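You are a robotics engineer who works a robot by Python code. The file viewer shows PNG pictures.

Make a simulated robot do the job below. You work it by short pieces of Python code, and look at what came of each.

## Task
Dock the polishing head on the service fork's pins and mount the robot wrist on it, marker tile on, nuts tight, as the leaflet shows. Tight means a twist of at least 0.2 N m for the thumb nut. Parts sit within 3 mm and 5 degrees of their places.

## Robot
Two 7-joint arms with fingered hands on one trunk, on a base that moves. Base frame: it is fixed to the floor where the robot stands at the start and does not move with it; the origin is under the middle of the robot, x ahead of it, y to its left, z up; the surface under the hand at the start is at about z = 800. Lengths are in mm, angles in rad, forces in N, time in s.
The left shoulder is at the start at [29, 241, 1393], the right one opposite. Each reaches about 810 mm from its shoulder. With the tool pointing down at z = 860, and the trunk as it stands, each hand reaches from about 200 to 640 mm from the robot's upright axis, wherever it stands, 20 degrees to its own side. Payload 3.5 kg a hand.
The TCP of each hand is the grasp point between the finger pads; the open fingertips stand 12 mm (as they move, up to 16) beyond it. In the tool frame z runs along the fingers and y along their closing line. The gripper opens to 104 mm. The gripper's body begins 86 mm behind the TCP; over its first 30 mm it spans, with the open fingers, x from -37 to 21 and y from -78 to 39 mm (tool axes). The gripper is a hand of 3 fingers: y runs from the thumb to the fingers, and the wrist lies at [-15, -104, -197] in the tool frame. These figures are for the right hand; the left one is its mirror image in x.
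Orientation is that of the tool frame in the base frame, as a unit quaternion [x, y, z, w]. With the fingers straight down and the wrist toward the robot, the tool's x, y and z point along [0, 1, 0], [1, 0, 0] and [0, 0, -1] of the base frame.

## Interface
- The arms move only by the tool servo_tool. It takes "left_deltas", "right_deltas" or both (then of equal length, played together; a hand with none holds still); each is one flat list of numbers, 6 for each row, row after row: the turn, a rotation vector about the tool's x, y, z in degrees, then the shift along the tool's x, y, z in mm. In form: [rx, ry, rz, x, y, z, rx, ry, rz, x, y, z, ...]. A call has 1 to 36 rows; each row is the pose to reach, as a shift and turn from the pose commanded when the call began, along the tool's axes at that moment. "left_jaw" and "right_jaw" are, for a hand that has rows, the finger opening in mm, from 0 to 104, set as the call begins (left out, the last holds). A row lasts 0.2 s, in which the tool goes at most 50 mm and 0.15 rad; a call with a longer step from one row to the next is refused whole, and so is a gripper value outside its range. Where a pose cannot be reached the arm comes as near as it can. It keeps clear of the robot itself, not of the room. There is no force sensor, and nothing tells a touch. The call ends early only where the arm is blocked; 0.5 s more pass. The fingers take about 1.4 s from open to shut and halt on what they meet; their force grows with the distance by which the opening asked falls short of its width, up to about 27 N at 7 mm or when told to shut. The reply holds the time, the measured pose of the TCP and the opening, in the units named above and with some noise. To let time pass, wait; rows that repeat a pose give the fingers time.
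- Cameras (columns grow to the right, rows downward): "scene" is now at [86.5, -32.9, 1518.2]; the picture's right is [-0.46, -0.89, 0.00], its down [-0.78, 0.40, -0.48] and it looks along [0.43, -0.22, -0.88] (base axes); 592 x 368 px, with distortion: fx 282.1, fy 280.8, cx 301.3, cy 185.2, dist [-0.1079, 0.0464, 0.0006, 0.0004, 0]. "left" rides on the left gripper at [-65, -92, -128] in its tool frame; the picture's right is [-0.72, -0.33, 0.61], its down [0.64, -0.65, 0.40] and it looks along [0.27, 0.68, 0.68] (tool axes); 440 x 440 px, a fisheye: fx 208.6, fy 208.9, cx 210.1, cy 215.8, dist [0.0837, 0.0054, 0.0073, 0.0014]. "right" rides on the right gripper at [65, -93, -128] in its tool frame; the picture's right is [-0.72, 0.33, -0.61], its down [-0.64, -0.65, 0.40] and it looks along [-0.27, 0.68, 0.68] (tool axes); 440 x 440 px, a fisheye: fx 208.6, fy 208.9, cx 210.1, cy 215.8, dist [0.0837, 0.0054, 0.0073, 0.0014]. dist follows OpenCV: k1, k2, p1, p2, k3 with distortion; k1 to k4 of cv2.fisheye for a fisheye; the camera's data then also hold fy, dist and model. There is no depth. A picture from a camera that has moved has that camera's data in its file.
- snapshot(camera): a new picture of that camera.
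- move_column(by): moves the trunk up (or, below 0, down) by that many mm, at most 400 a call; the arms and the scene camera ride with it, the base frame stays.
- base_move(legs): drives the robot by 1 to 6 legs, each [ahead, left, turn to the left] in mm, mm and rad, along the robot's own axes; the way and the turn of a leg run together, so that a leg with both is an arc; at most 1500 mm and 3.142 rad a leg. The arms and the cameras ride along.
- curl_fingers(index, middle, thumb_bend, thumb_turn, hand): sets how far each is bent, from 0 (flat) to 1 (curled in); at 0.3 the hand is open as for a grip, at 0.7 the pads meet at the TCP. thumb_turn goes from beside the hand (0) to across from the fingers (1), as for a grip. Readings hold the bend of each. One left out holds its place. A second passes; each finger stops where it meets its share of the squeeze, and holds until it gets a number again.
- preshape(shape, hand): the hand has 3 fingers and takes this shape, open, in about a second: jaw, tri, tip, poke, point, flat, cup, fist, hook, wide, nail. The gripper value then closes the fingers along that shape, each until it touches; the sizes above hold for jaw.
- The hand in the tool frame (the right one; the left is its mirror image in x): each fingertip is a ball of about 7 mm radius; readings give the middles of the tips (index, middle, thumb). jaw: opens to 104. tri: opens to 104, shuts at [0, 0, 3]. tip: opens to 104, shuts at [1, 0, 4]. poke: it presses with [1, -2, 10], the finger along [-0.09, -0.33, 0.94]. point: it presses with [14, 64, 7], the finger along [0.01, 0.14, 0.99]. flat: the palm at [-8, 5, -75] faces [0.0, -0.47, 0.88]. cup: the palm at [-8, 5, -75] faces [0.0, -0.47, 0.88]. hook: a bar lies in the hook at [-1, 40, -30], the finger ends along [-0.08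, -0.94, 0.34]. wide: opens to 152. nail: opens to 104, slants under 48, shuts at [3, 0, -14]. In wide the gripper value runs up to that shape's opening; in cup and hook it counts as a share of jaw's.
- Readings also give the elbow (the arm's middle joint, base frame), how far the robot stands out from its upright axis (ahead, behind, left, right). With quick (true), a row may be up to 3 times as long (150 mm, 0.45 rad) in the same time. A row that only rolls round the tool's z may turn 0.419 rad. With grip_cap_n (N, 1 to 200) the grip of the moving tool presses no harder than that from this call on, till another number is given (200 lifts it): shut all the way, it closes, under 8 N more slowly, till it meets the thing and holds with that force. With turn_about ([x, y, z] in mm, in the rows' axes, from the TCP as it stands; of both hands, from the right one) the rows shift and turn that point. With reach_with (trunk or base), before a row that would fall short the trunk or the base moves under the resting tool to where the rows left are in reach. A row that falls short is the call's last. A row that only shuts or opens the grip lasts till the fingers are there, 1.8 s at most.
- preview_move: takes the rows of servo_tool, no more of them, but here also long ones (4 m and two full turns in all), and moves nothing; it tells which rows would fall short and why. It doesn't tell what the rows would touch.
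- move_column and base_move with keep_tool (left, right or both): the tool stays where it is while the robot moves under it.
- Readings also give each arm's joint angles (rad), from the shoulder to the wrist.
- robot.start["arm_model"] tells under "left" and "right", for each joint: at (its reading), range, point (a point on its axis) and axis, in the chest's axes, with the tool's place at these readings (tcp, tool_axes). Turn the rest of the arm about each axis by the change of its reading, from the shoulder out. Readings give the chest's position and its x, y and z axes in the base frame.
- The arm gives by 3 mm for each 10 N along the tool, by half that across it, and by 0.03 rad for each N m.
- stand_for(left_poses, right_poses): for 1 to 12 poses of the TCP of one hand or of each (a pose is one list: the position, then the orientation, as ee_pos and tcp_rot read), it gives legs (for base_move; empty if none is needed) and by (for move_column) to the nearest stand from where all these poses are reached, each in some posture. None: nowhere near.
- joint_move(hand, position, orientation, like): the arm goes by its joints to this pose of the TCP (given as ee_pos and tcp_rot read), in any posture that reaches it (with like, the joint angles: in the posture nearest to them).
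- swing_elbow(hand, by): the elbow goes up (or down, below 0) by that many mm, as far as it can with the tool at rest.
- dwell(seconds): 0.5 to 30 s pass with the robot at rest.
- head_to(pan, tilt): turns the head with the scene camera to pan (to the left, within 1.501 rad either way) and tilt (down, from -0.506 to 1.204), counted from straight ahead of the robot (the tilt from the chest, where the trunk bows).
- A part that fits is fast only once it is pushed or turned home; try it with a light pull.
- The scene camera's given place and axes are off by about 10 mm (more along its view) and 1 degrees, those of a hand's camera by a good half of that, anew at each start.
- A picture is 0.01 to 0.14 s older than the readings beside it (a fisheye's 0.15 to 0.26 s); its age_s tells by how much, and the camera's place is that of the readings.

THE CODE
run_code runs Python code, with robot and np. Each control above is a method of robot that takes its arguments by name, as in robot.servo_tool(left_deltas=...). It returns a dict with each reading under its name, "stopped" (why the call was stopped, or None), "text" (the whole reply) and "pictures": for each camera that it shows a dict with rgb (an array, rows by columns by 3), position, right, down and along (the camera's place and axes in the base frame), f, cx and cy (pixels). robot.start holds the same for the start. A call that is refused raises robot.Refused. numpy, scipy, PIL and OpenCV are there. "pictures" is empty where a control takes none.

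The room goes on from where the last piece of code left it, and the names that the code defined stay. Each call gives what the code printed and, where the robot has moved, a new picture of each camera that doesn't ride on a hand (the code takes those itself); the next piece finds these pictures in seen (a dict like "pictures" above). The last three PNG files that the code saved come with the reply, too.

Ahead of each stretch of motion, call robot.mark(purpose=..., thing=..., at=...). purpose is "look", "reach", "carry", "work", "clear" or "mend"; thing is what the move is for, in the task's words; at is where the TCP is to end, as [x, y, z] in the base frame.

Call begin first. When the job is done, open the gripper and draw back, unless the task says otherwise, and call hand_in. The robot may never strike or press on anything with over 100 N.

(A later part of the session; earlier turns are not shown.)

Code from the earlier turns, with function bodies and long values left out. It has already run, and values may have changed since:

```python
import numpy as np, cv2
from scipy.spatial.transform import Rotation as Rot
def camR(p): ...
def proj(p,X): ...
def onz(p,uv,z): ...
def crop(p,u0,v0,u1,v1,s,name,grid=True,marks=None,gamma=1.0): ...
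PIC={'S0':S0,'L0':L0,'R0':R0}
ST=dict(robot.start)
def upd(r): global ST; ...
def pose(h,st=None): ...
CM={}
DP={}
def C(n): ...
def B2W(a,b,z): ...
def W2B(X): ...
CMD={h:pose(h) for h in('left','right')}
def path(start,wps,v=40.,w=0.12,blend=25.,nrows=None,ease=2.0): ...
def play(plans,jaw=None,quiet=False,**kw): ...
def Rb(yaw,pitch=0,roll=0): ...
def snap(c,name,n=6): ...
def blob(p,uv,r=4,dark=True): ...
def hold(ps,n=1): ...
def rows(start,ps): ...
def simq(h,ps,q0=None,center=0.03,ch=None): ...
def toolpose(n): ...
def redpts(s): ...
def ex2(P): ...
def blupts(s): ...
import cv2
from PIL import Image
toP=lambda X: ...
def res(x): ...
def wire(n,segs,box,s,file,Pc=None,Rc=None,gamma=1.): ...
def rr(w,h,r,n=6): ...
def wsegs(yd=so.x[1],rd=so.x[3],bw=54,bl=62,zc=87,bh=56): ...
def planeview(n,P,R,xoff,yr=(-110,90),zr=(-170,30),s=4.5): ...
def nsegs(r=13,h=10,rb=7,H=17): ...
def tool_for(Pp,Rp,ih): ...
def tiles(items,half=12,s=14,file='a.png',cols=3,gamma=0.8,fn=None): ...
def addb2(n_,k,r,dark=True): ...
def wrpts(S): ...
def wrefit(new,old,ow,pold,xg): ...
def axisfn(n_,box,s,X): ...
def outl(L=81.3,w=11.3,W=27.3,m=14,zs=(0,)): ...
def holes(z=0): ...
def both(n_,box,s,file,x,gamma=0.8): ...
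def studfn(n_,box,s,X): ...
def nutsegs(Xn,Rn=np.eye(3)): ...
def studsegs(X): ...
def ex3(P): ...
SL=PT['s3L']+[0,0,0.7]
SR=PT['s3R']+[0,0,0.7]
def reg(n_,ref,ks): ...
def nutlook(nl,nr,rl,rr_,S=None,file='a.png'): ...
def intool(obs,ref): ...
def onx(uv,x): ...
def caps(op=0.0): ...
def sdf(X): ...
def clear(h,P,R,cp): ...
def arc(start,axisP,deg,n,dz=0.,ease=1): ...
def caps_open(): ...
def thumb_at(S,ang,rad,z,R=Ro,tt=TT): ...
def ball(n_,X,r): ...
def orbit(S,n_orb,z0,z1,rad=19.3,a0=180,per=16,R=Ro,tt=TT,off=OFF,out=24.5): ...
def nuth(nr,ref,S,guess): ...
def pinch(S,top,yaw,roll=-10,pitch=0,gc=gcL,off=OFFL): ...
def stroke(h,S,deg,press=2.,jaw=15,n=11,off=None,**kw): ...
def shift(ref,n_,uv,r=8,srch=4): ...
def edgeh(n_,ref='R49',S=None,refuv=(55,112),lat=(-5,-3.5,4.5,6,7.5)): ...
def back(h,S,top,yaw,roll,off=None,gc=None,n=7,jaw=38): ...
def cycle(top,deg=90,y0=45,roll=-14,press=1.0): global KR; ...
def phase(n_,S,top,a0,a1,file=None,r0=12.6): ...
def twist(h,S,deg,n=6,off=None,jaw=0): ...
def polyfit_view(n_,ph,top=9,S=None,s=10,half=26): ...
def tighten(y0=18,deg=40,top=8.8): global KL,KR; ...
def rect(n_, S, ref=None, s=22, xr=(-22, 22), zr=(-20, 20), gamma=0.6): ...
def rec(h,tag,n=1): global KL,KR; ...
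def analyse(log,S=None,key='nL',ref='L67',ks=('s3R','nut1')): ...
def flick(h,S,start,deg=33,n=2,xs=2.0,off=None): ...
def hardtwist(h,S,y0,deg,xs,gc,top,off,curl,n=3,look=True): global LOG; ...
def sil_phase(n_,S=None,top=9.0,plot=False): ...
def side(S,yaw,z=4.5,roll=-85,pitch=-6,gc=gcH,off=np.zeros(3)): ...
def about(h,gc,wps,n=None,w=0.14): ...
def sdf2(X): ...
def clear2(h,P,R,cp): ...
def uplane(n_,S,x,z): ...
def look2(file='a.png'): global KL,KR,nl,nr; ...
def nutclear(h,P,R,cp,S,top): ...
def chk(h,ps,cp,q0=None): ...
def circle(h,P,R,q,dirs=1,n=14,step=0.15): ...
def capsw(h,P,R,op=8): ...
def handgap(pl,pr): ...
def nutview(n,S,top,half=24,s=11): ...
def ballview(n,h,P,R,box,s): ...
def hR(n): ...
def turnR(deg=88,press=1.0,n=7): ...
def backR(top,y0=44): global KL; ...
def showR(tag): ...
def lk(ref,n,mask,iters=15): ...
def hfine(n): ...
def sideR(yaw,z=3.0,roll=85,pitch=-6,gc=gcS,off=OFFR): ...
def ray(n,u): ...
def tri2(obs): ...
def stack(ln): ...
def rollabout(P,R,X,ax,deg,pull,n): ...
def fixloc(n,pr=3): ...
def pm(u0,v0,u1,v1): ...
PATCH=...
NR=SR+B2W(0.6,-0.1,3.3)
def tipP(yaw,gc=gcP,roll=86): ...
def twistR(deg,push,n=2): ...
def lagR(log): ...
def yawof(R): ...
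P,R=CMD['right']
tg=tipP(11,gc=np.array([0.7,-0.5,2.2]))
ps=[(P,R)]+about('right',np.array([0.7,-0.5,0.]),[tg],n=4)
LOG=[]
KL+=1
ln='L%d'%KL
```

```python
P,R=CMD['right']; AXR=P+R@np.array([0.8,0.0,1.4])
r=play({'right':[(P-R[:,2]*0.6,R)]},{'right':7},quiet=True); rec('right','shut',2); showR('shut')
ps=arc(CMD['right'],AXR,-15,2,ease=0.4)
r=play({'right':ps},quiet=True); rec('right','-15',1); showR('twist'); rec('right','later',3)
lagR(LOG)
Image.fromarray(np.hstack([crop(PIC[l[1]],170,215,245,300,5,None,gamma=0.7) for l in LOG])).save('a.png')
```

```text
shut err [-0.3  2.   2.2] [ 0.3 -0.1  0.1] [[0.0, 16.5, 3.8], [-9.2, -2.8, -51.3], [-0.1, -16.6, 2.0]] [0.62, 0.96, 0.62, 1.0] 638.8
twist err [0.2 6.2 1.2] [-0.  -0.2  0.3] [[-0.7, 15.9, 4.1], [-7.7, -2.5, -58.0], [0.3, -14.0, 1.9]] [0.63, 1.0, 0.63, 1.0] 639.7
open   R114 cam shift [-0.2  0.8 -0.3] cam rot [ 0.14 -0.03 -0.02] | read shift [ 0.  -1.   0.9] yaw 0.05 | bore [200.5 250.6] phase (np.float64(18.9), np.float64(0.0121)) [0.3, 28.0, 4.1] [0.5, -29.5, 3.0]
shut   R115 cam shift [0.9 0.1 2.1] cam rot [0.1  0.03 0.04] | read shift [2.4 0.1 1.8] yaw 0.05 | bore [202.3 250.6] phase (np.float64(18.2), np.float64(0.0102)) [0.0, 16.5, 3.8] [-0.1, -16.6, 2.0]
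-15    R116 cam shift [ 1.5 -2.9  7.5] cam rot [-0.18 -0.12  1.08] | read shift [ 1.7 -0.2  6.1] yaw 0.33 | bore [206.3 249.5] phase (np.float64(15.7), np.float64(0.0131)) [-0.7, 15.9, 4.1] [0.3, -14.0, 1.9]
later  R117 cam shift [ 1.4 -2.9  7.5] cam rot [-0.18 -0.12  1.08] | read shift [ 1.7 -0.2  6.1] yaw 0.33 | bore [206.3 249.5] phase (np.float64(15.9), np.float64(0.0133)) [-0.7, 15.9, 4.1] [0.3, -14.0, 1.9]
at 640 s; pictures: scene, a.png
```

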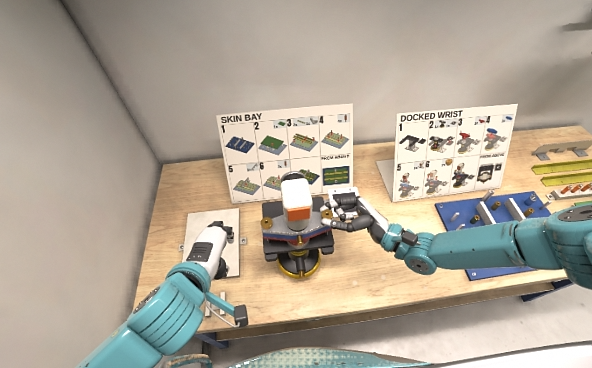

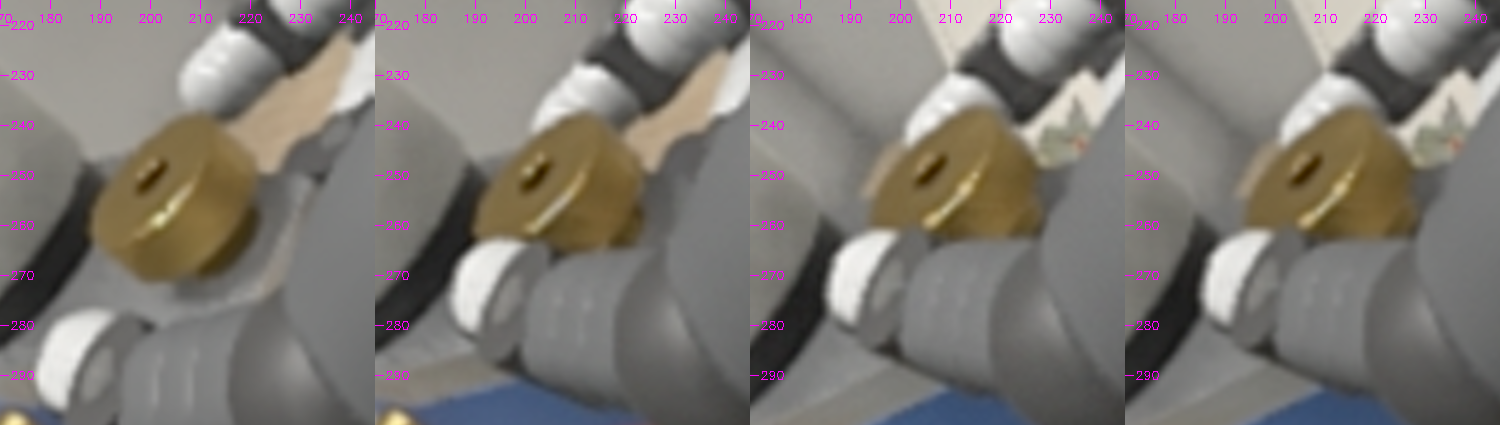

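```python
P,R=CMD['right']; tg=tipP(13,gc=np.array([1.2,-0.5,3.0]))
ps=[(P,R)]+about('right',np.array([0.7,-0.5,0.]),[tg],n=4)
r=play({'right':hold(ps,1)},{'right':40},quiet=True); showR('open')
LOG=[]; rec('right','open',8); lagR(LOG)
P,R=CMD['right']; AXR=P+R@np.array([1.2,0.0,2.2])
ps=arc(CMD['right'],AXR,-24,3,ease=0.5); ps=[(P,R)]+[(P_-R_[:,2]*4.0*(i+1)/3,R_) for i,(P_,R_) in enumerate(ps)]
r=play({'right':ps},{'right':7},quiet=True,quick=True); rec('right','-24',3); showR('twist')
KL+=1; ln='L%d'%KL; snap('left',ln,3); print(stack(ln))
lagR(LOG[1:])
Image.fromarray(np.hstack([crop(PIC[l[1]],170,215,245,300,7,None,gamma=0.7) for l in LOG]+[crop(PIC[ln],295,55,385,140,7,None,gamma=0.7)])).save('a.png')
```

```text
open err [-0.2 -0.1 -0.3] [-0.  -0.4  0.1] [[-0.7, 26.9, 3.2], [-8.2, -2.9, -48.1], [0.1, -27.7, 2.9]] [0.54, 0.93, 0.54, 1.0] 642.0
open   R118 cam shift [-0.9  0.5 -5.3] cam rot [ 0.2  -0.23 -0.8 ] | read shift [-0.3 -0.2 -0.1] yaw 0.07 | bore [199.4 250.6] phase (np.float64(23.0), np.float64(0.0052)) [-0.7, 26.9, 3.2] [0.1, -27.7, 2.9]
twist err [-0.6  4.2  1. ] [ 0.1 -0.2  0.7] [[1.0, 18.8, 3.9], [-7.6, -4.1, -57.3], [0.0, -16.3, 1.9]] [0.6, 0.99, 0.62, 1.0] 643.8
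('head top', array([ 1.99, -1.3 ]), 'plates', array([-0.04, -0.07]))
Traceback (most recent call last):
  File "code222", line 5, in fixloc
    locate(n,pr)
    ~~~~~~^^^^^^
  File "code40", line 21, in locate
    so=least_squares(lambda d:np.r_[((proj(corr(PIC[n],CAL[PIC[n]['cam']],d),X)-U)/.35).ravel(),d/sp],np.zeros(6),loss='soft_l1',f_scale=2,x_scale=sp)
  File "code40", line 21, in <lambda>
    so=least_squares(lambda d:np.r_[((proj(corr(PIC[n],CAL[PIC[n]['cam']],d),X)-U)/.35).ravel(),d/sp],np.zeros(6),loss='soft_l1',f_scale=2,x_scale=sp)
                                      ~~~~^^^^^^^^^^^^^^^^^^^^^^^^^^^^^^^^^^^^^
  File "code2", line 21, in proj
    return np.stack([p['f']*x+p['cx'],p['fy']*y+p['cy']],-1).reshape(sh+(2,))
           ~~~~~~~~~~~~~~~~~~~~~~~~~~~~~~~~~~~~~~~~~~~~~~~~~~~~~~~~~^^^^^^^^^
ValueError: cannot reshape array of size 0 into shape (2,)
at 644 s; pictures: scene
```

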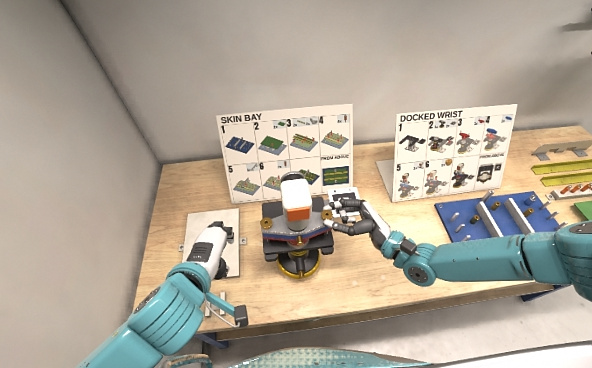

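```python
tw=LOG[-1]; p=PIC[tw[1]]; print('gripped: read yaw %.2f, snapshot yaw %.2f, cmd %.2f'%(yawof(tw[3][1]),yawof(camR(p)@CM['right'][1].T),yawof(tw[2][1])))
g=robot.snapshot(camera='right')['pictures']['right']; print('again %.2f'%yawof(camR(g)@CM['right'][1].T))
a1=crop(PIC[tw[1]],170,215,245,300,7,None,gamma=0.7); a2=crop(PIC[ln],295,55,385,140,7,None,gamma=0.7)
P,R=CMD['right']; r=play({'right':[(P+R[:,2]*2,R)]+[(P+R[:,2]*3,R)]*3},{'right':44},quiet=True); showR('free'); rec('right','free',8)
fr=LOG[-1]; p=PIC[fr[1]]; print('free: read yaw %.2f, snapshot yaw %.2f'%(yawof(fr[3][1]),yawof(camR(p)@CM['right'][1].T)))
lagR(LOG[-1:]); print(sil_phase(fr[1],SR,8.4))
Image.fromarray(np.hstack([a1,a2,crop(PIC[fr[1]],170,215,245,300,7,None,gamma=0.7)])).save('a.png')
```

```text
gripped: read yaw 79.72, snapshot yaw 79.70, cmd 79.00
again 79.70
free err [-0.6  0.8 -0.2] [ 0.1 -0.2  0.1] [[0.4, 29.3, 4.3], [-8.9, -3.7, -49.3], [-1.2, -31.3, 3.6]] [0.53, 0.94, 0.55, 1.0] 645.1
free: read yaw 79.13, snapshot yaw 79.03
free   R120 cam shift [-0.7 -0.2 -0.6] cam rot [-0.01 -0.24  0.02] | read shift [-0.1 -0.7  0.7] yaw 0.15 | bore [197.2 251.5] phase (np.float64(17.3), np.float64(0.0103)) [0.4, 29.3, 4.3] [-1.2, -31.3, 3.6]
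(np.float64(17.3), np.float64(0.0103), np.float64(0.257), 150)
at 645 s; pictures: scene, a.png
```

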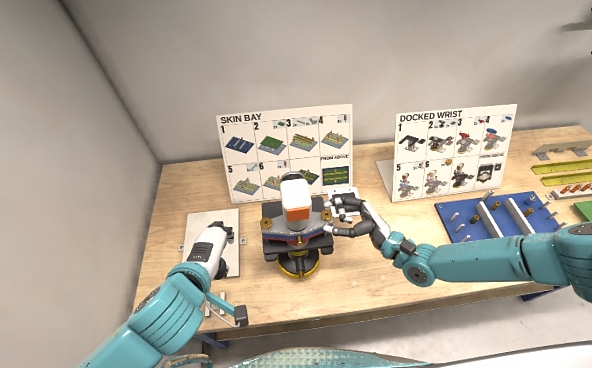

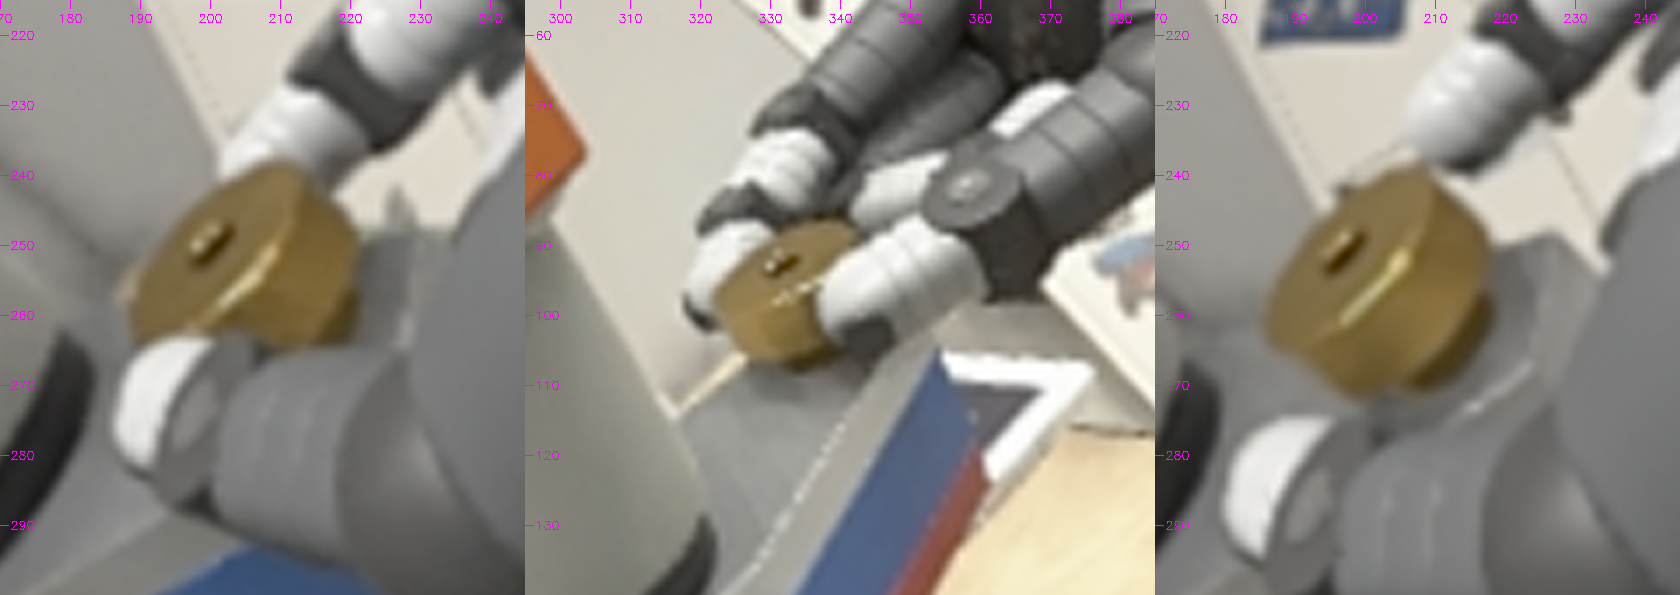

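```python
P,R=CMD['right']; z=R[:,2]; ps=[]
for d,dy,up in[(8,0,0),(30,0,2),(62,0,8),(90,-7.2,16),(108,-16.8,22),(113,-24,24)]:
    ps.append((P-z*d+[0,0,up],Rot.from_euler('z',dy,degrees=True).as_matrix()@R))
o=simq('right',ps,center=0); print(o.round(2)); pv=robot.preview_move(right_deltas=rows(CMD['right'],ps))['text']; print(pv[:200])
assert 'every row is in reach' in pv
robot.mark(purpose='clear',thing='thumb nut',at=[float(x) for x in ps[-1][0]])
r=play({'right':ps},{'right':80},quick=True)
print('free lag %.2f'%(yawof(pose('right')[1])-yawof(CMD['right'][1])))
snap('right','R121',8); KR=121; KL+=1; ln='L%d'%KL; snap('left',ln,8); snap('scene','S29',8)
print(stack(ln),hfine(ln))
Image.fromarray(np.hstack([cv2.resize(PIC[n]['rgb'],None,fx=1.8,fy=1.8,interpolation=cv2.INTER_CUBIC) for n in(ln,'R121')])).save('a.png')
```

```text
[[   0.71    0.72   -1.84    1.32    1.29    0.87    1.28    0.    244.91 -491.6  1281.81]
 [   0.72    0.77   -1.85    1.34    1.26    0.9     1.32    0.    240.17 -503.9  1290.04]
 [   0.73    0.85   -1.88    1.37    1.22    0.92    1.37    0.01  232.55 -521.83 1303.96]
 [   0.67    0.93   -1.82    1.48    1.34    0.94    1.24    0.02  211.36 -540.15 1311.42]
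 [   0.58    0.98   -1.74    1.6     1.52    0.99    1.04    0.    192.24 -548.89 1311.05]
 [   0.52    0.97   -1.69    1.66    1.66    1.06    0.9     0.    183.96 -547.62 1304.57]]
every row is in reach
right fingertips at the last pose, as now bent (base frame): [[429.0, -389.0, 1087.0], [368.0, -404.0, 1081.0], [387.0, -348.0, 1086.0]]
right t 646.6 P [ 405.9 -371.6 1087.1] bench [ 465.8  -293.04 1087.1 ] err [-0.48 -0.28  0.47] rot err [-0.13  0.06  0.05] w 80.0 q [ 0.52  0.98 -1.7   1.67  1.66  1.06  0.9 ] chest [  59.1  -85.3 1474.6] stopped None
free lag 0.05
('head top', array([ 1.54, -1.26]), 'plates', array([-0.22, -0.09])) -1.96
at 647 s; pictures: scene, a.png
```

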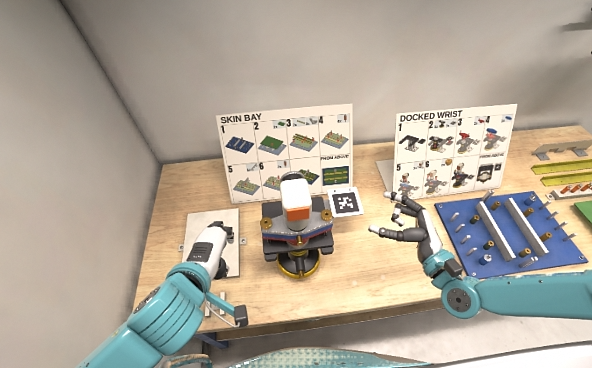

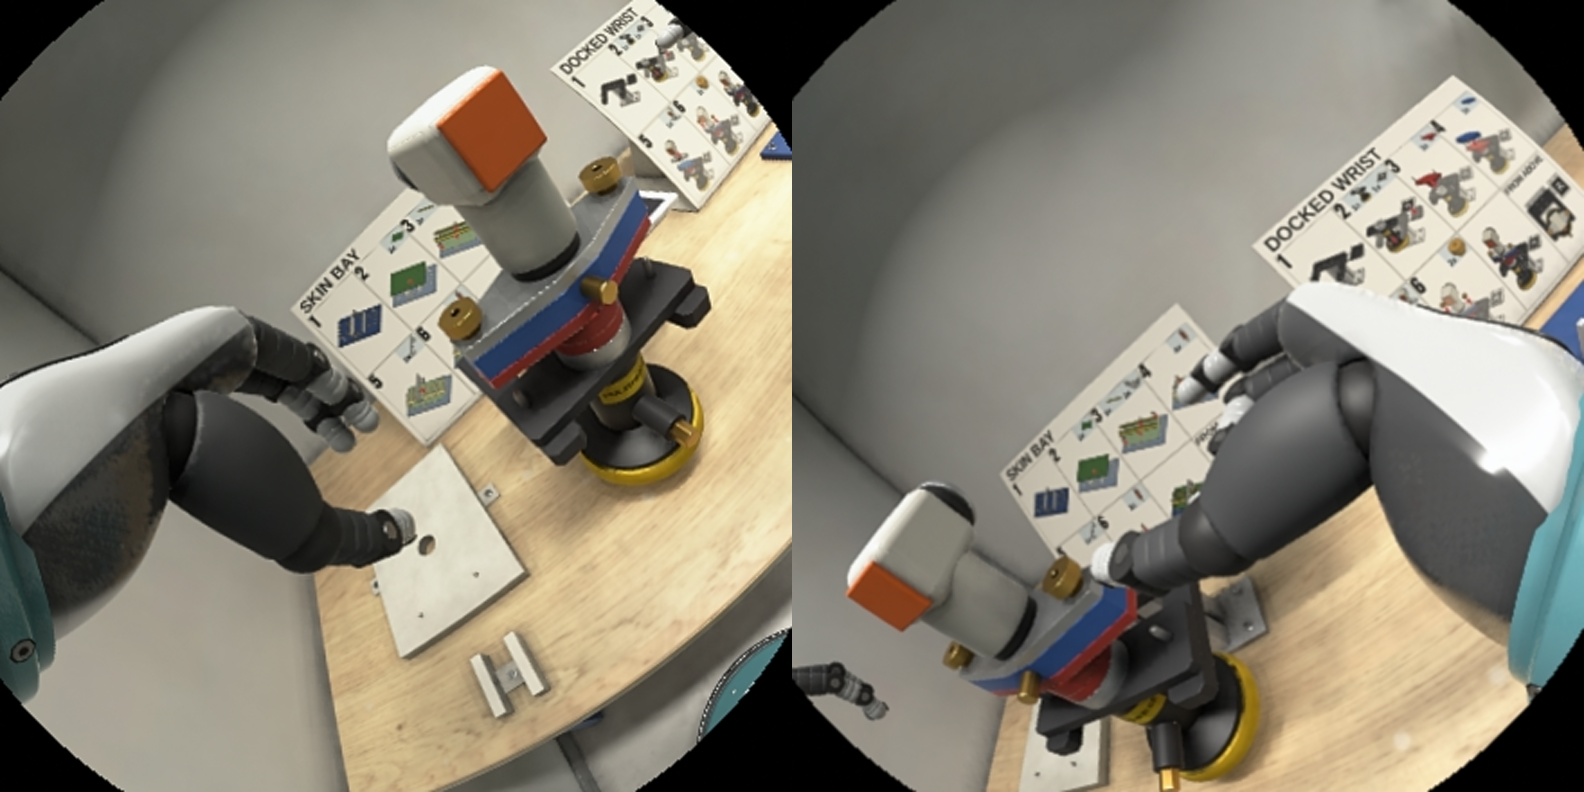

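```python
fixloc(ln,2); fixloc('L127',2)
for n in('L104','L110','L123','L127','L135',ln):
    if n not in DP: fixloc(n,2)
    print(n,'left nut phase',sil_phase(n,SL,8.6)[:2])
for k,m in PATCH.items(): print('%-12s'%k,(lk('L104',ln,m)-lk('L104',ln,PATCH['leaflet'])).round(2))
im1=rect(ln,SR,s=16,xr=(-22,22),zr=(-20,18)); im2=rect(ln,SL,s=16,xr=(-22,22),zr=(-20,18))
Image.fromarray(np.hstack([im2,im1])).save('a.png')
crop(PIC[ln],205,25,405,280,4.2,'b.png',gamma=0.7)
Image.fromarray(np.hstack([crop(PIC['R121'],20,260,270,440,4,None,gamma=0.7),crop(PIC['S29'],245,160,375,290,720/130,None,gamma=0.9)])).save('c.png')
```

```text
L142 28 med 0.08 max 1.30 [ 0.01  0.08 -0.06] [-0.8   0.02 -0.45]
L127 20 med 0.09 max 2.59 [0.05 0.06 0.  ] [-0.49  0.38 -0.28]
L104 left nut phase (np.float64(29.3), np.float64(0.0016))
L110 27 med 0.09 max 2.51 [0.05 0.05 0.02] [-0.17  0.47 -0.47]
L110 left nut phase (np.float64(28.7), np.float64(0.0013))
L123 left nut phase (np.float64(28.8), np.float64(0.0037))
L127 left nut phase (np.float64(26.6), np.float64(0.0044))
L135 left nut phase (np.float64(9.7), np.float64(0.0109))
L142 left nut phase (np.float64(8.3), np.float64(0.0074))
leaflet      [0. 0.]
tray         [0.01 0.01]
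tile         [0.04 0.06]
orange       [ 1.37 -1.15]
column       [ 0.47 -0.74]
leftnut      [ 1.1  -0.11]
plateL       [0.52 0.4 ]
port         [ 1.45 -1.68]
plateR       [-0.55 -0.04]
dockL        [0.35 0.63]
dockcornerL  [ 0.46 -0.12]
dockR        [ 0.08 -0.34]
prongL       [ 0.17 -0.08]
prongR       [ 0.02 -0.12]
pad          [ 0.45 -0.19]
hose         [ 0.37 -0.32]
L142 elev 24.2 tan 0.45
L142 elev 29.8 tan 0.573
at 647 s; pictures: a.png, b.png, c.png
```

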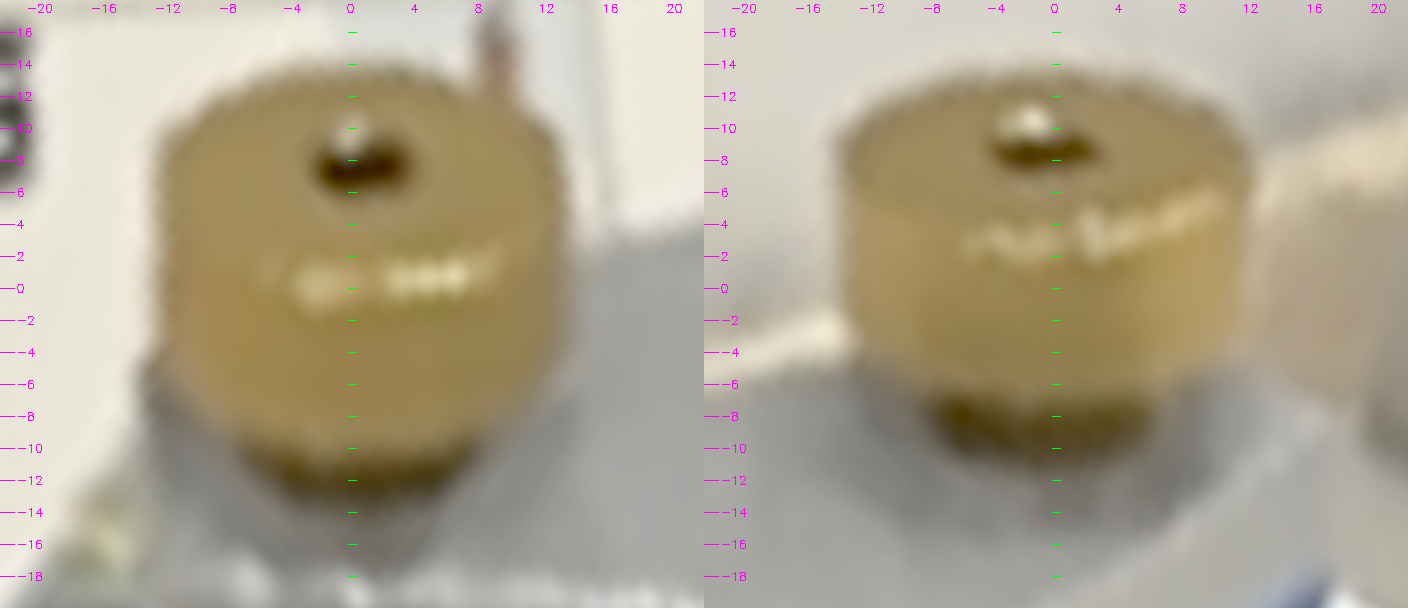

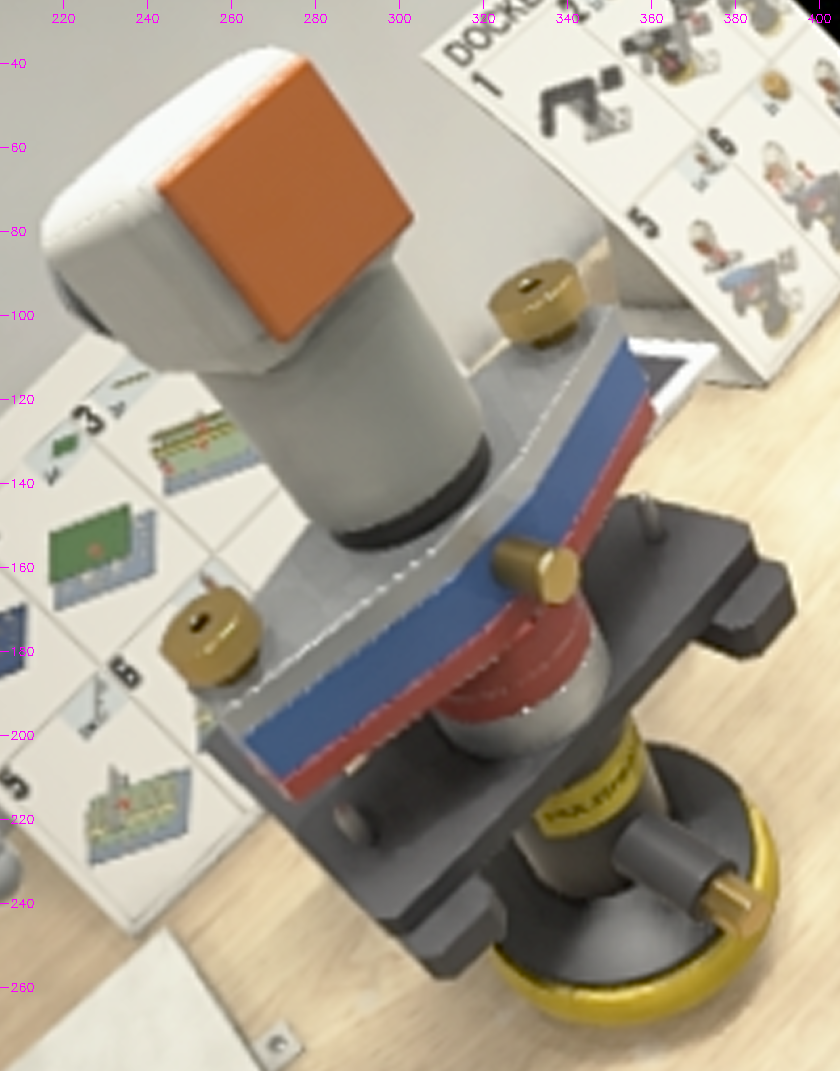

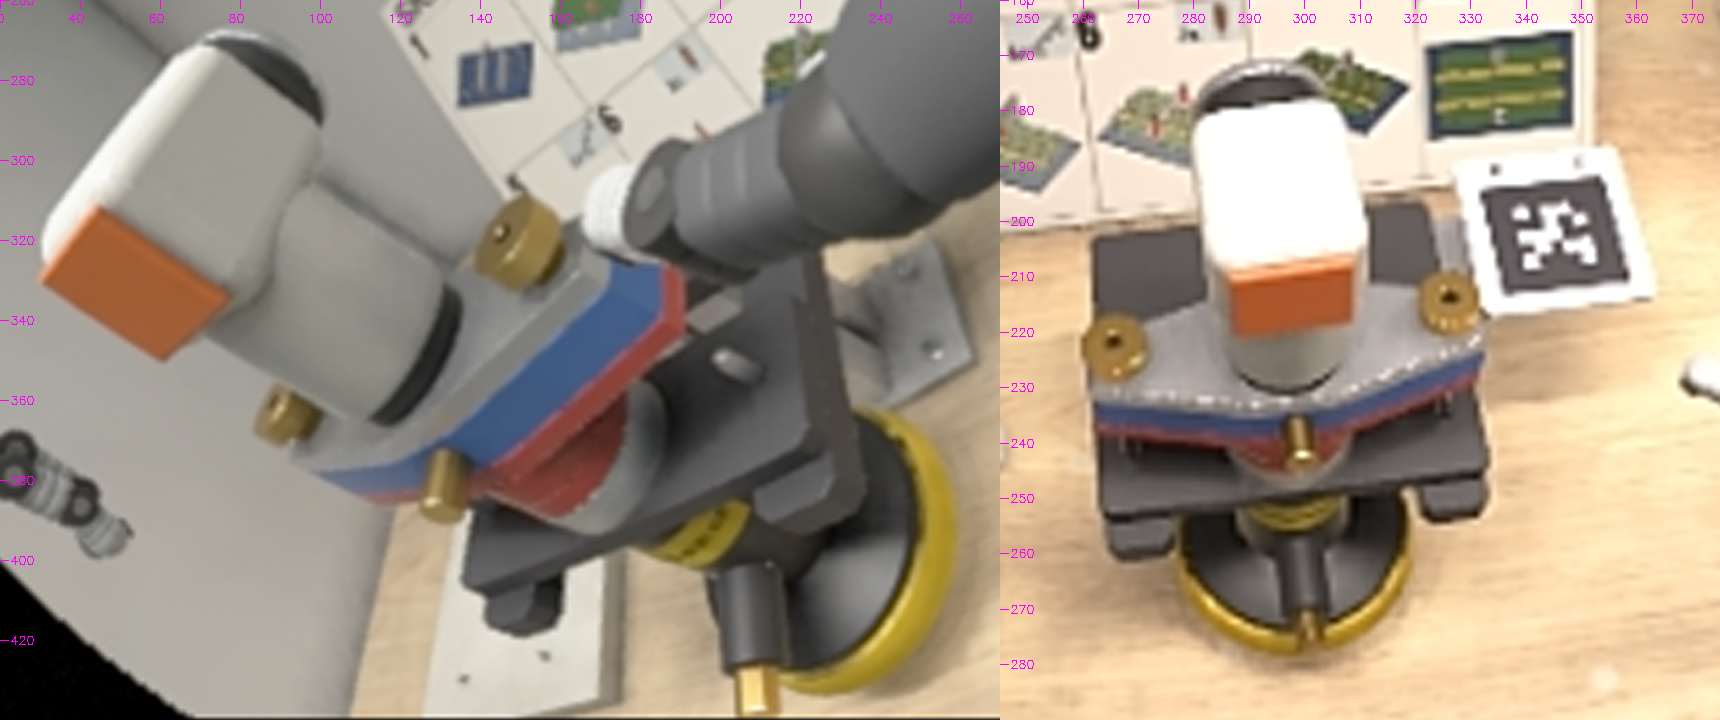

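```python
for n in('L87','L92','L93'): print(n,PIC[n]['st']['left_joint angles'],W2B(np.array(PIC[n]['st']['left_elbow'])).round(),W2B(pose('left',PIC[n]['st'])[0]-toolpose(n)[0]).round(1))
lu=blob(PIC[ln],(252.5,173.5),3.5); lu=blob(PIC[ln],lu,3.5); l0=blob(PIC['L123'],blob(PIC['L123'],(251.5,173.5),3.5),3.5)
print(W2B(onz(C(ln),lu,SL[2]+8.4)-SL),W2B(onz(C('L123'),l0,SL[2]+8.4)-SL))
NL=SL+B2W(-0.9,0,3.3); gcQ=np.array([-1.2,-0.5,3.0])
def tipL(yaw,gc=gcQ,off=B2W(0.3,0.5,0),roll=-86): R=Rb(yaw,0,roll); return (NL+off-R@gc,R)
for y0 in(22,28):
    tg=tipL(y0); w1=(tg[0]-tg[1][:,2]*45+[0,0,6],Rb(y0,2,-72))
    ps=path(CMD['left'],[w1,tg],v=20,w=0.135,blend=15); ps3=arc(tg,NL,-22,3)
    o=simq('left',ps+ps3,center=0); print(y0,len(ps),o[:,9].round(),o[:,7].max().round(1)); print(o[::2,:7].round(2))
    print([clear2('left',*p,caps(10)[caps(10)[:,4]!=1])[0] for p in ps],[round(clear('left',*p,caps(10))[0]) for p in ps])
    print(robot.preview_move(left_deltas=rows(CMD['left'],ps+ps3))['text'][:300])
```

```text
L87 [-0.112, 0.213, -0.476, 1.482, -0.33, 0.182, 2.053] [  81.  220. 1176.] [-0.8  0.3 -0.5]
L92 [-0.084, 0.246, -0.511, 1.464, -0.339, 0.199, 2.1] [  91.  225. 1177.] [-0.1 -0.8 -0.6]
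L93 [0.295, 0.496, -0.92, 1.248, -0.297, 0.492, 2.384] [ 189.  291. 1214.] [-0.7 -0.7 -1.5]
[-1.87 -0.45  8.4 ] [0.11 0.06 8.4 ]
22 14 [296. 300. 305. 307. 306. 303. 298. 291. 282. 273. 260. 243. 229. 224. 250. 281. 286.] 0.0
[[-0.07  0.51 -0.78  2.23 -0.38 -1.14  0.92]
 [-0.11  0.53 -0.7   2.19 -0.28 -0.95  1.07]
 [-0.16  0.53 -0.61  2.11 -0.2  -0.71  1.24]
 [-0.19  0.5  -0.54  2.   -0.12 -0.46  1.37]
 [-0.2   0.44 -0.5   1.86 -0.04 -0.22  1.48]
 [-0.17  0.36 -0.49  1.68  0.04  0.02  1.56]
 [-0.09  0.26 -0.54  1.45  0.08  0.26  1.6 ]
 [ 0.02  0.34 -0.66  1.37  0.1   0.34  1.71]
 [ 0.32  0.49 -1.01  1.21  0.07  0.53  1.99]]
[np.float64(61.7), np.float64(59.8), np.float64(57.4), np.float64(55.0), np.float64(52.6), np.float64(50.1), np.float64(47.5), np.float64(44.9), np.float64(42.1), np.float64(37.4), np.float64(29.3), np.float64(17.2), np.float64(10.3), np.float64(7.9)] [105, 105, 104, 102, 99, 96, 93, 90, 85, 78, 66, 48, 33, 29]
every row is in reach
left fingertips at the last pose, as now bent (base frame): [[499.0, -135.0, 1061.0], [500.0, -134.0, 1044.0], [443.0, -124.0, 1055.0]]
28 14 [296. 299. 301. 300. 297. 290. 281. 268. 254. 238. 221. 202. 187. 183. 213. 258. 271.] 0.0
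[[-0.07  0.51 -0.78  2.23 -0.38 -1.14  0.92]
 [-0.12  0.52 -0.7   2.19 -0.33 -0.95  1.09]
 [-0.19  0.5  -0.61  2.12 -0.29 -0.72  1.28]
 [-0.25  0.43 -0.52  2.01 -0.27 -0.48  1.44]
 [-0.28  0.33 -0.44  1.88 -0.23 -0.24  1.56]
 [-0.27  0.22 -0.39  1.71 -0.18 -0.01  1.64]
 [-0.18  0.1  -0.39  1.47 -0.15  0.25  1.67]
 [-0.1   0.2  -0.48  1.41 -0.12  0.3   1.77]
 [ 0.16  0.42 -0.79  1.28 -0.1   0.44  2.02]]
[np.float64(61.7), np.float64(59.9), np.float64(57.6), np.float64(55.3), np.float64(53.0), np.float64(50.6), np.float64(48.1), np.float64(45.5), np.float64(42.7), np.float64(39.0), np.float64(30.6), np.float64(18.2), np.float64(9.2), np.float64(6.6)] [105, 105, 104, 103, 100, 96, 93, 90, 83, 75, 64, 45, 30, 26]
every row is in reach
left fingertips at the last pose, as now bent (base frame): [[500.0, -132.0, 1061.0], [500.0, -131.0, 1044.0], [443.0, -126.0, 1055.0]]
at 647 s; pictures: scene
```

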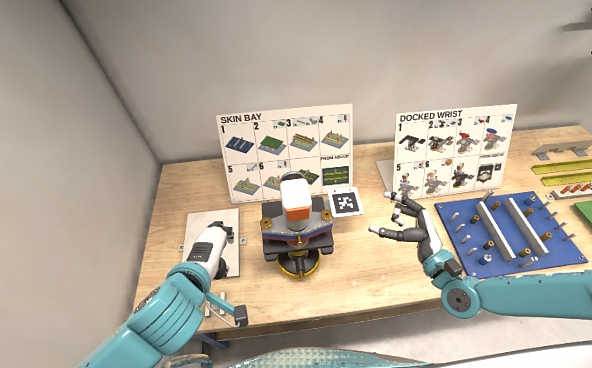

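```python
NL=SL+B2W(-1.4,-0.3,3.3)
tg=tipL(23,off=B2W(-0.4,0.2,-0.4)); w1=(tg[0]-tg[1][:,2]*42+[0,0,6],Rb(28,2,-72))
ps=path(CMD['left'],[w1,tg],v=20,w=0.135,blend=15); print(simq('left',ps,center=0)[:,9].round())
robot.mark(purpose='reach',thing='thumb nut',at=[float(x) for x in tg[0]])
r=upd(robot.preshape(shape='tip',hand='left'))
r=play({'left':hold(ps,1)},{'left':46}); print(ST['left_fingertips'],W2B(np.array(ST['left_elbow'])))
LOG=[]; rec('left','open',8); nm=LOG[-1][1]; KR+=1; rn='R%d'%KR; snap('right',rn,8)
fixloc(nm,3); fixloc(rn,2)
lu=blob(PIC[nm],tuple(proj(C(nm),NL+[0,0,5])),5); lu=blob(PIC[nm],lu,4); Pt,Rt=toolpose(nm); X=onz(C(nm),lu,SL[2]+8.4)
print(lu,'nut top',W2B(X-SL).round(1),'mid in tool',(Rt.T@(X-[0,0,5]-Pt)).round(1),(Rt.T@(NL-Pt)).round(1),'true-cmd',W2B(Pt-CMD['left'][0]).round(1),np.degrees(Rot.from_matrix(Rt@CMD['left'][1].T).as_rotvec()))
print(sil_phase(nm,SL,8.4),[(n,sil_phase(n,SL,8.4)[:2]) for n in('L87','L91','L94')])
Image.fromarray(np.hstack([ballview(nm,'left',Pt,Rt,(170,200,260,326),5),ballview(rn,'left',*pose('left'),(50,325,140,415),7)])).save('a.png')
```

```text
[296. 298. 300. 300. 296. 290. 280. 268. 254. 239. 227. 220. 213. 211.]
left t 650.8 P [ 469.6 -124.9 1054. ] bench [ 484.36  -38.92 1054.  ] err [-0.23  0.88 -0.74] rot err [-0.16  0.17  0.11] w 44.2 q [-0.1   0.2  -0.49  1.42 -0.03  0.3   1.68] chest [  59.7  -85.6 1474.3] stopped None
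[[-0.4, 30.6, 4.0], [8.3, -4.1, -47.5], [-0.8, -31.9, 2.8]] [  86.83  214.58 1174.9 ]
L143 13 med 0.06 max 0.20 [0.37 0.   0.16] [-0.73  3.06  0.05]
R122 27 med 0.08 max 0.25 [-0.07 -0.02  0.18] [ 0.06 -0.82  0.01]
(np.float64(215.02712215320912), np.float64(256.99979296066255)) nut top [-2.2 -0.6  8.4] mid in tool [-2.4 -1.   5. ] [-2.3 -0.2  5.1] true-cmd [-0.8  1.7 -0.6] [0.2  0.11 0.41]
(np.float64(12.3), np.float64(0.0184), np.float64(0.172), 166) [('L87', (np.float64(0.3), np.float64(0.0111))), ('L91', (np.float64(2.3), np.float64(0.0034))), ('L94', (np.float64(23.2), np.float64(0.0075)))]
at 651 s; pictures: scene, a.png
```

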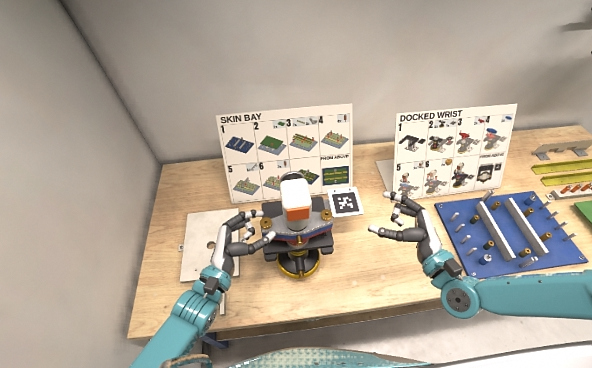

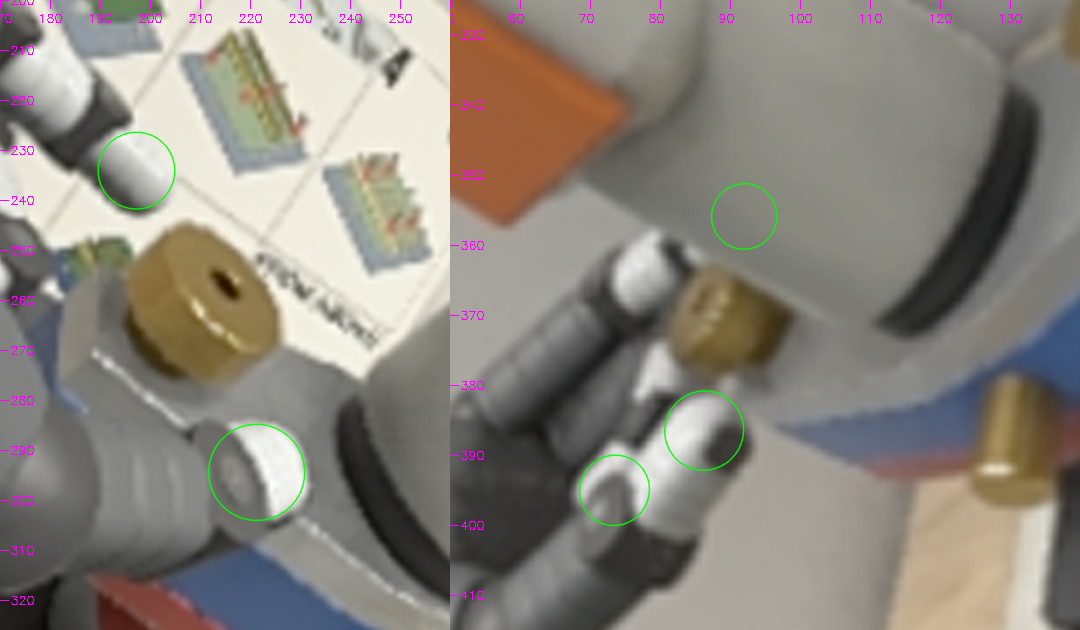

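```python
robot.mark(purpose='work',thing='thumb nut',at=[float(x) for x in CMD['left'][0]])
P,R=CMD['left']; P=P+R@np.array([-1.2,-0.2,2.4]); r=play({'left':[(P,R)]},{'left':41},quiet=True)
AXL=P+R@np.array([-1.2,-0.3,2.3])
def showL(tag):
    P2,R2=pose('left'); Pc,Rc=CMD['left']
    print(tag,'shift',(Rc.T@(P2-Pc)).round(1),'lag %.2f'%(yawof(R2)-yawof(Rc)),ST['left_fingertips'],ST['left_bend'],ST['time_s'],W2B(np.array(ST['left_elbow'])).round())
showL('centred')
ps=arc(CMD['left'],AXL,-21,3,ease=0.5); ps=[(P,R)]+[(P_-R_[:,2]*2.5*(i+1)/3,R_) for i,(P_,R_) in enumerate(ps)]
r=play({'left':ps},{'left':8},quiet=True,quick=True); rec('left','-21',3); showL('twist')
KR+=1; rn='R%d'%KR; snap('right',rn,3)
Image.fromarray(np.hstack([crop(PIC[l[1]],175,220,250,305,7,None,gamma=0.7) for l in LOG]+[crop(PIC[rn],55,335,130,420,7,None,gamma=0.7)])).save('a.png')
```

```text
centred shift [-1.3  0.4  0.3] lag 0.05 [[0.4, 27.3, 4.1], [8.3, -4.1, -47.5], [0.1, -27.2, 3.0]] [0.54, 0.93, 0.54, 1.0] 651.5 [  87.  213. 1172.]
twist shift [-0.2  1.   1.8] lag 0.16 [[0.4, 15.6, 4.6], [7.7, -3.5, -57.1], [0.1, -20.2, 3.3]] [0.62, 0.99, 0.61, 1.0] 653.4 [ 173.  274. 1204.]
at 653 s; pictures: scene, a.png
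```

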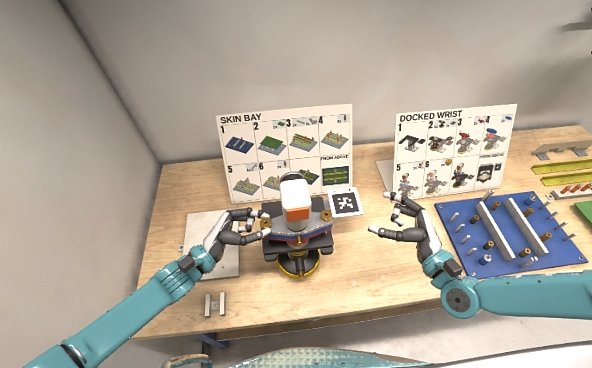

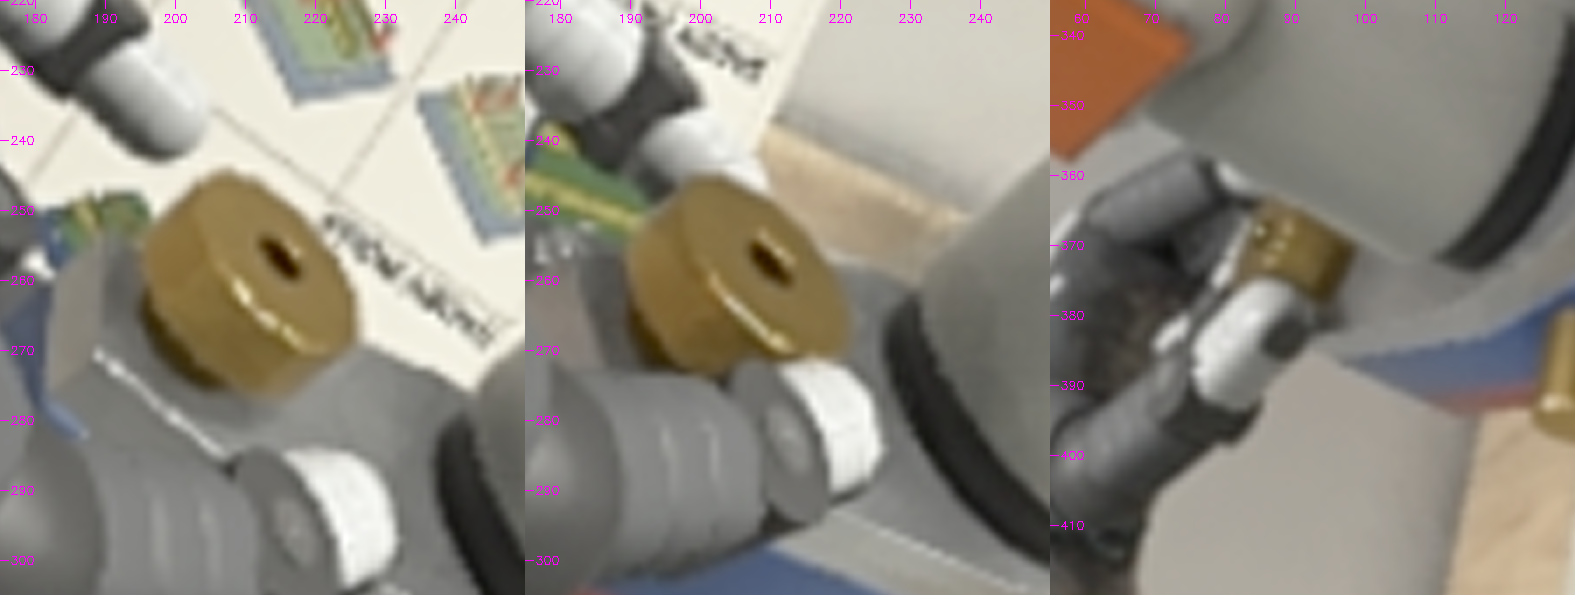

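```python
rec('left','still',8); nm=LOG[-1][1]; fixloc(nm,3); Pt,Rt=toolpose(nm)
print(sil_phase(nm,SL,8.4),(Rt.T@(NL-Pt)).round(1),np.degrees(Rot.from_matrix(Rt@CMD['left'][1].T).as_rotvec()))
def polyv(n,ph,top=8.4,s=16):
    c=C(n); u=blob(PIC[n],tuple(proj(c,NL+[0,0,5])),6); u=blob(PIC[n],u,4); X0=onz(c,u,SL[2]+top); a=np.radians(ph+np.arange(13)*30); ring=np.array([B2W(np.cos(x),np.sin(x),0) for x in a])*13
    box=(int(u[0])-26,int(u[1])-22,int(u[0])+16,int(u[1])+24); im=crop(PIC[n],*box,s,None,gamma=0.8)
    for q in np.vstack([proj(c,X0+ring+[0,0,-0.5]),proj(c,X0+ring+[0,0,-9.5])]): cv2.circle(im,tuple(np.round((q-box[:2])*s).astype(int)),3,(0,255,0),-1)
    return im
Image.fromarray(np.hstack([polyv(LOG[0][1],12.3,s=13),polyv(nm,12.3,s=13),polyv(nm,21.3,s=13)])).save('a.png')
```

```text
L145 13 med 0.11 max 0.35 [ 0.   -0.02  0.64] [-0.04  0.95 -0.35]
(np.float64(8.6), np.float64(0.0091), np.float64(0.225), 136) [ 0.5 -1.3  0.3] [-0.24 -0.1   0.73]
at 653 s; pictures: a.png
```

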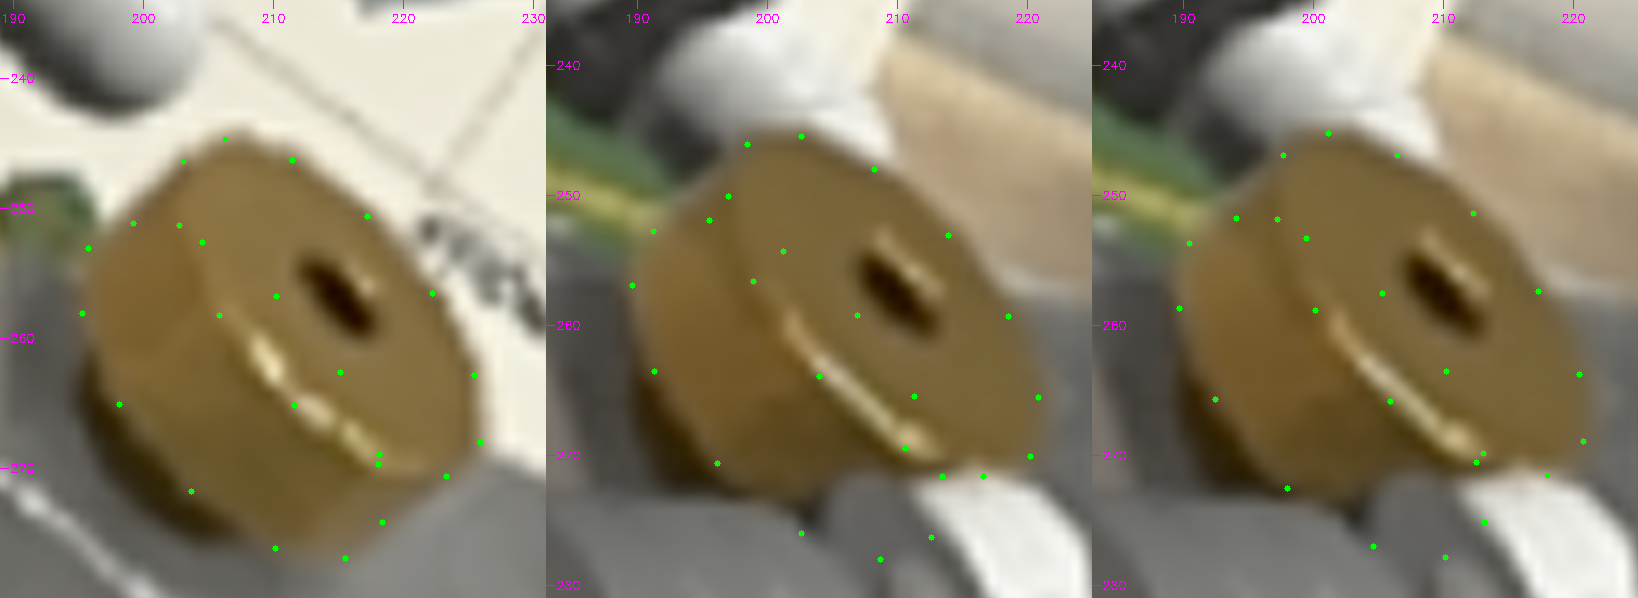

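```python
PL0=(P.copy(),R.copy())
Pc,Rc=CMD['left']; ps=[(Pc,Rc)]+about('left',np.array([-1.2,-0.3,2.3]),[PL0],n=4)
r=play({'left':hold(ps,2)},{'left':42},quiet=True); showL('open')
rec('left','open2',8); nm=LOG[-1][1]; fixloc(nm,3); Pt,Rt=toolpose(nm); ph=sil_phase(nm,SL,8.4)
print(ph,(Rt.T@(NL-Pt)).round(1),np.degrees(Rot.from_matrix(Rt@CMD['left'][1].T).as_rotvec()),blob(PIC[nm],tuple(proj(C(nm),NL+[0,0,5])),5))
Image.fromarray(np.hstack([polyv(LOG[0][1],12.3,s=13),polyv(nm,ph[0],s=13),polyv('L87',29.2,s=13)])).save('a.png')
```

```text
open shift [-0.2 -0.1  0.1] lag -0.23 [[0.6, 27.7, 4.6], [9.3, -4.0, -47.1], [-0.2, -28.7, 2.9]] [0.53, 0.93, 0.54, 1.0] 655.9 [  85.  211. 1176.]
L146 19 med 0.07 max 0.23 [-0.    0.01  0.08] [0.08 1.1  0.3 ]
(np.float64(11.4), np.float64(0.0185), np.float64(0.173), 166) [-0.2  0.7  0.7] [ 0.12 -0.12 -0.04] (np.float64(210.60166193331224), np.float64(256.4793310192489))
at 656 s; pictures: scene, a.png
```

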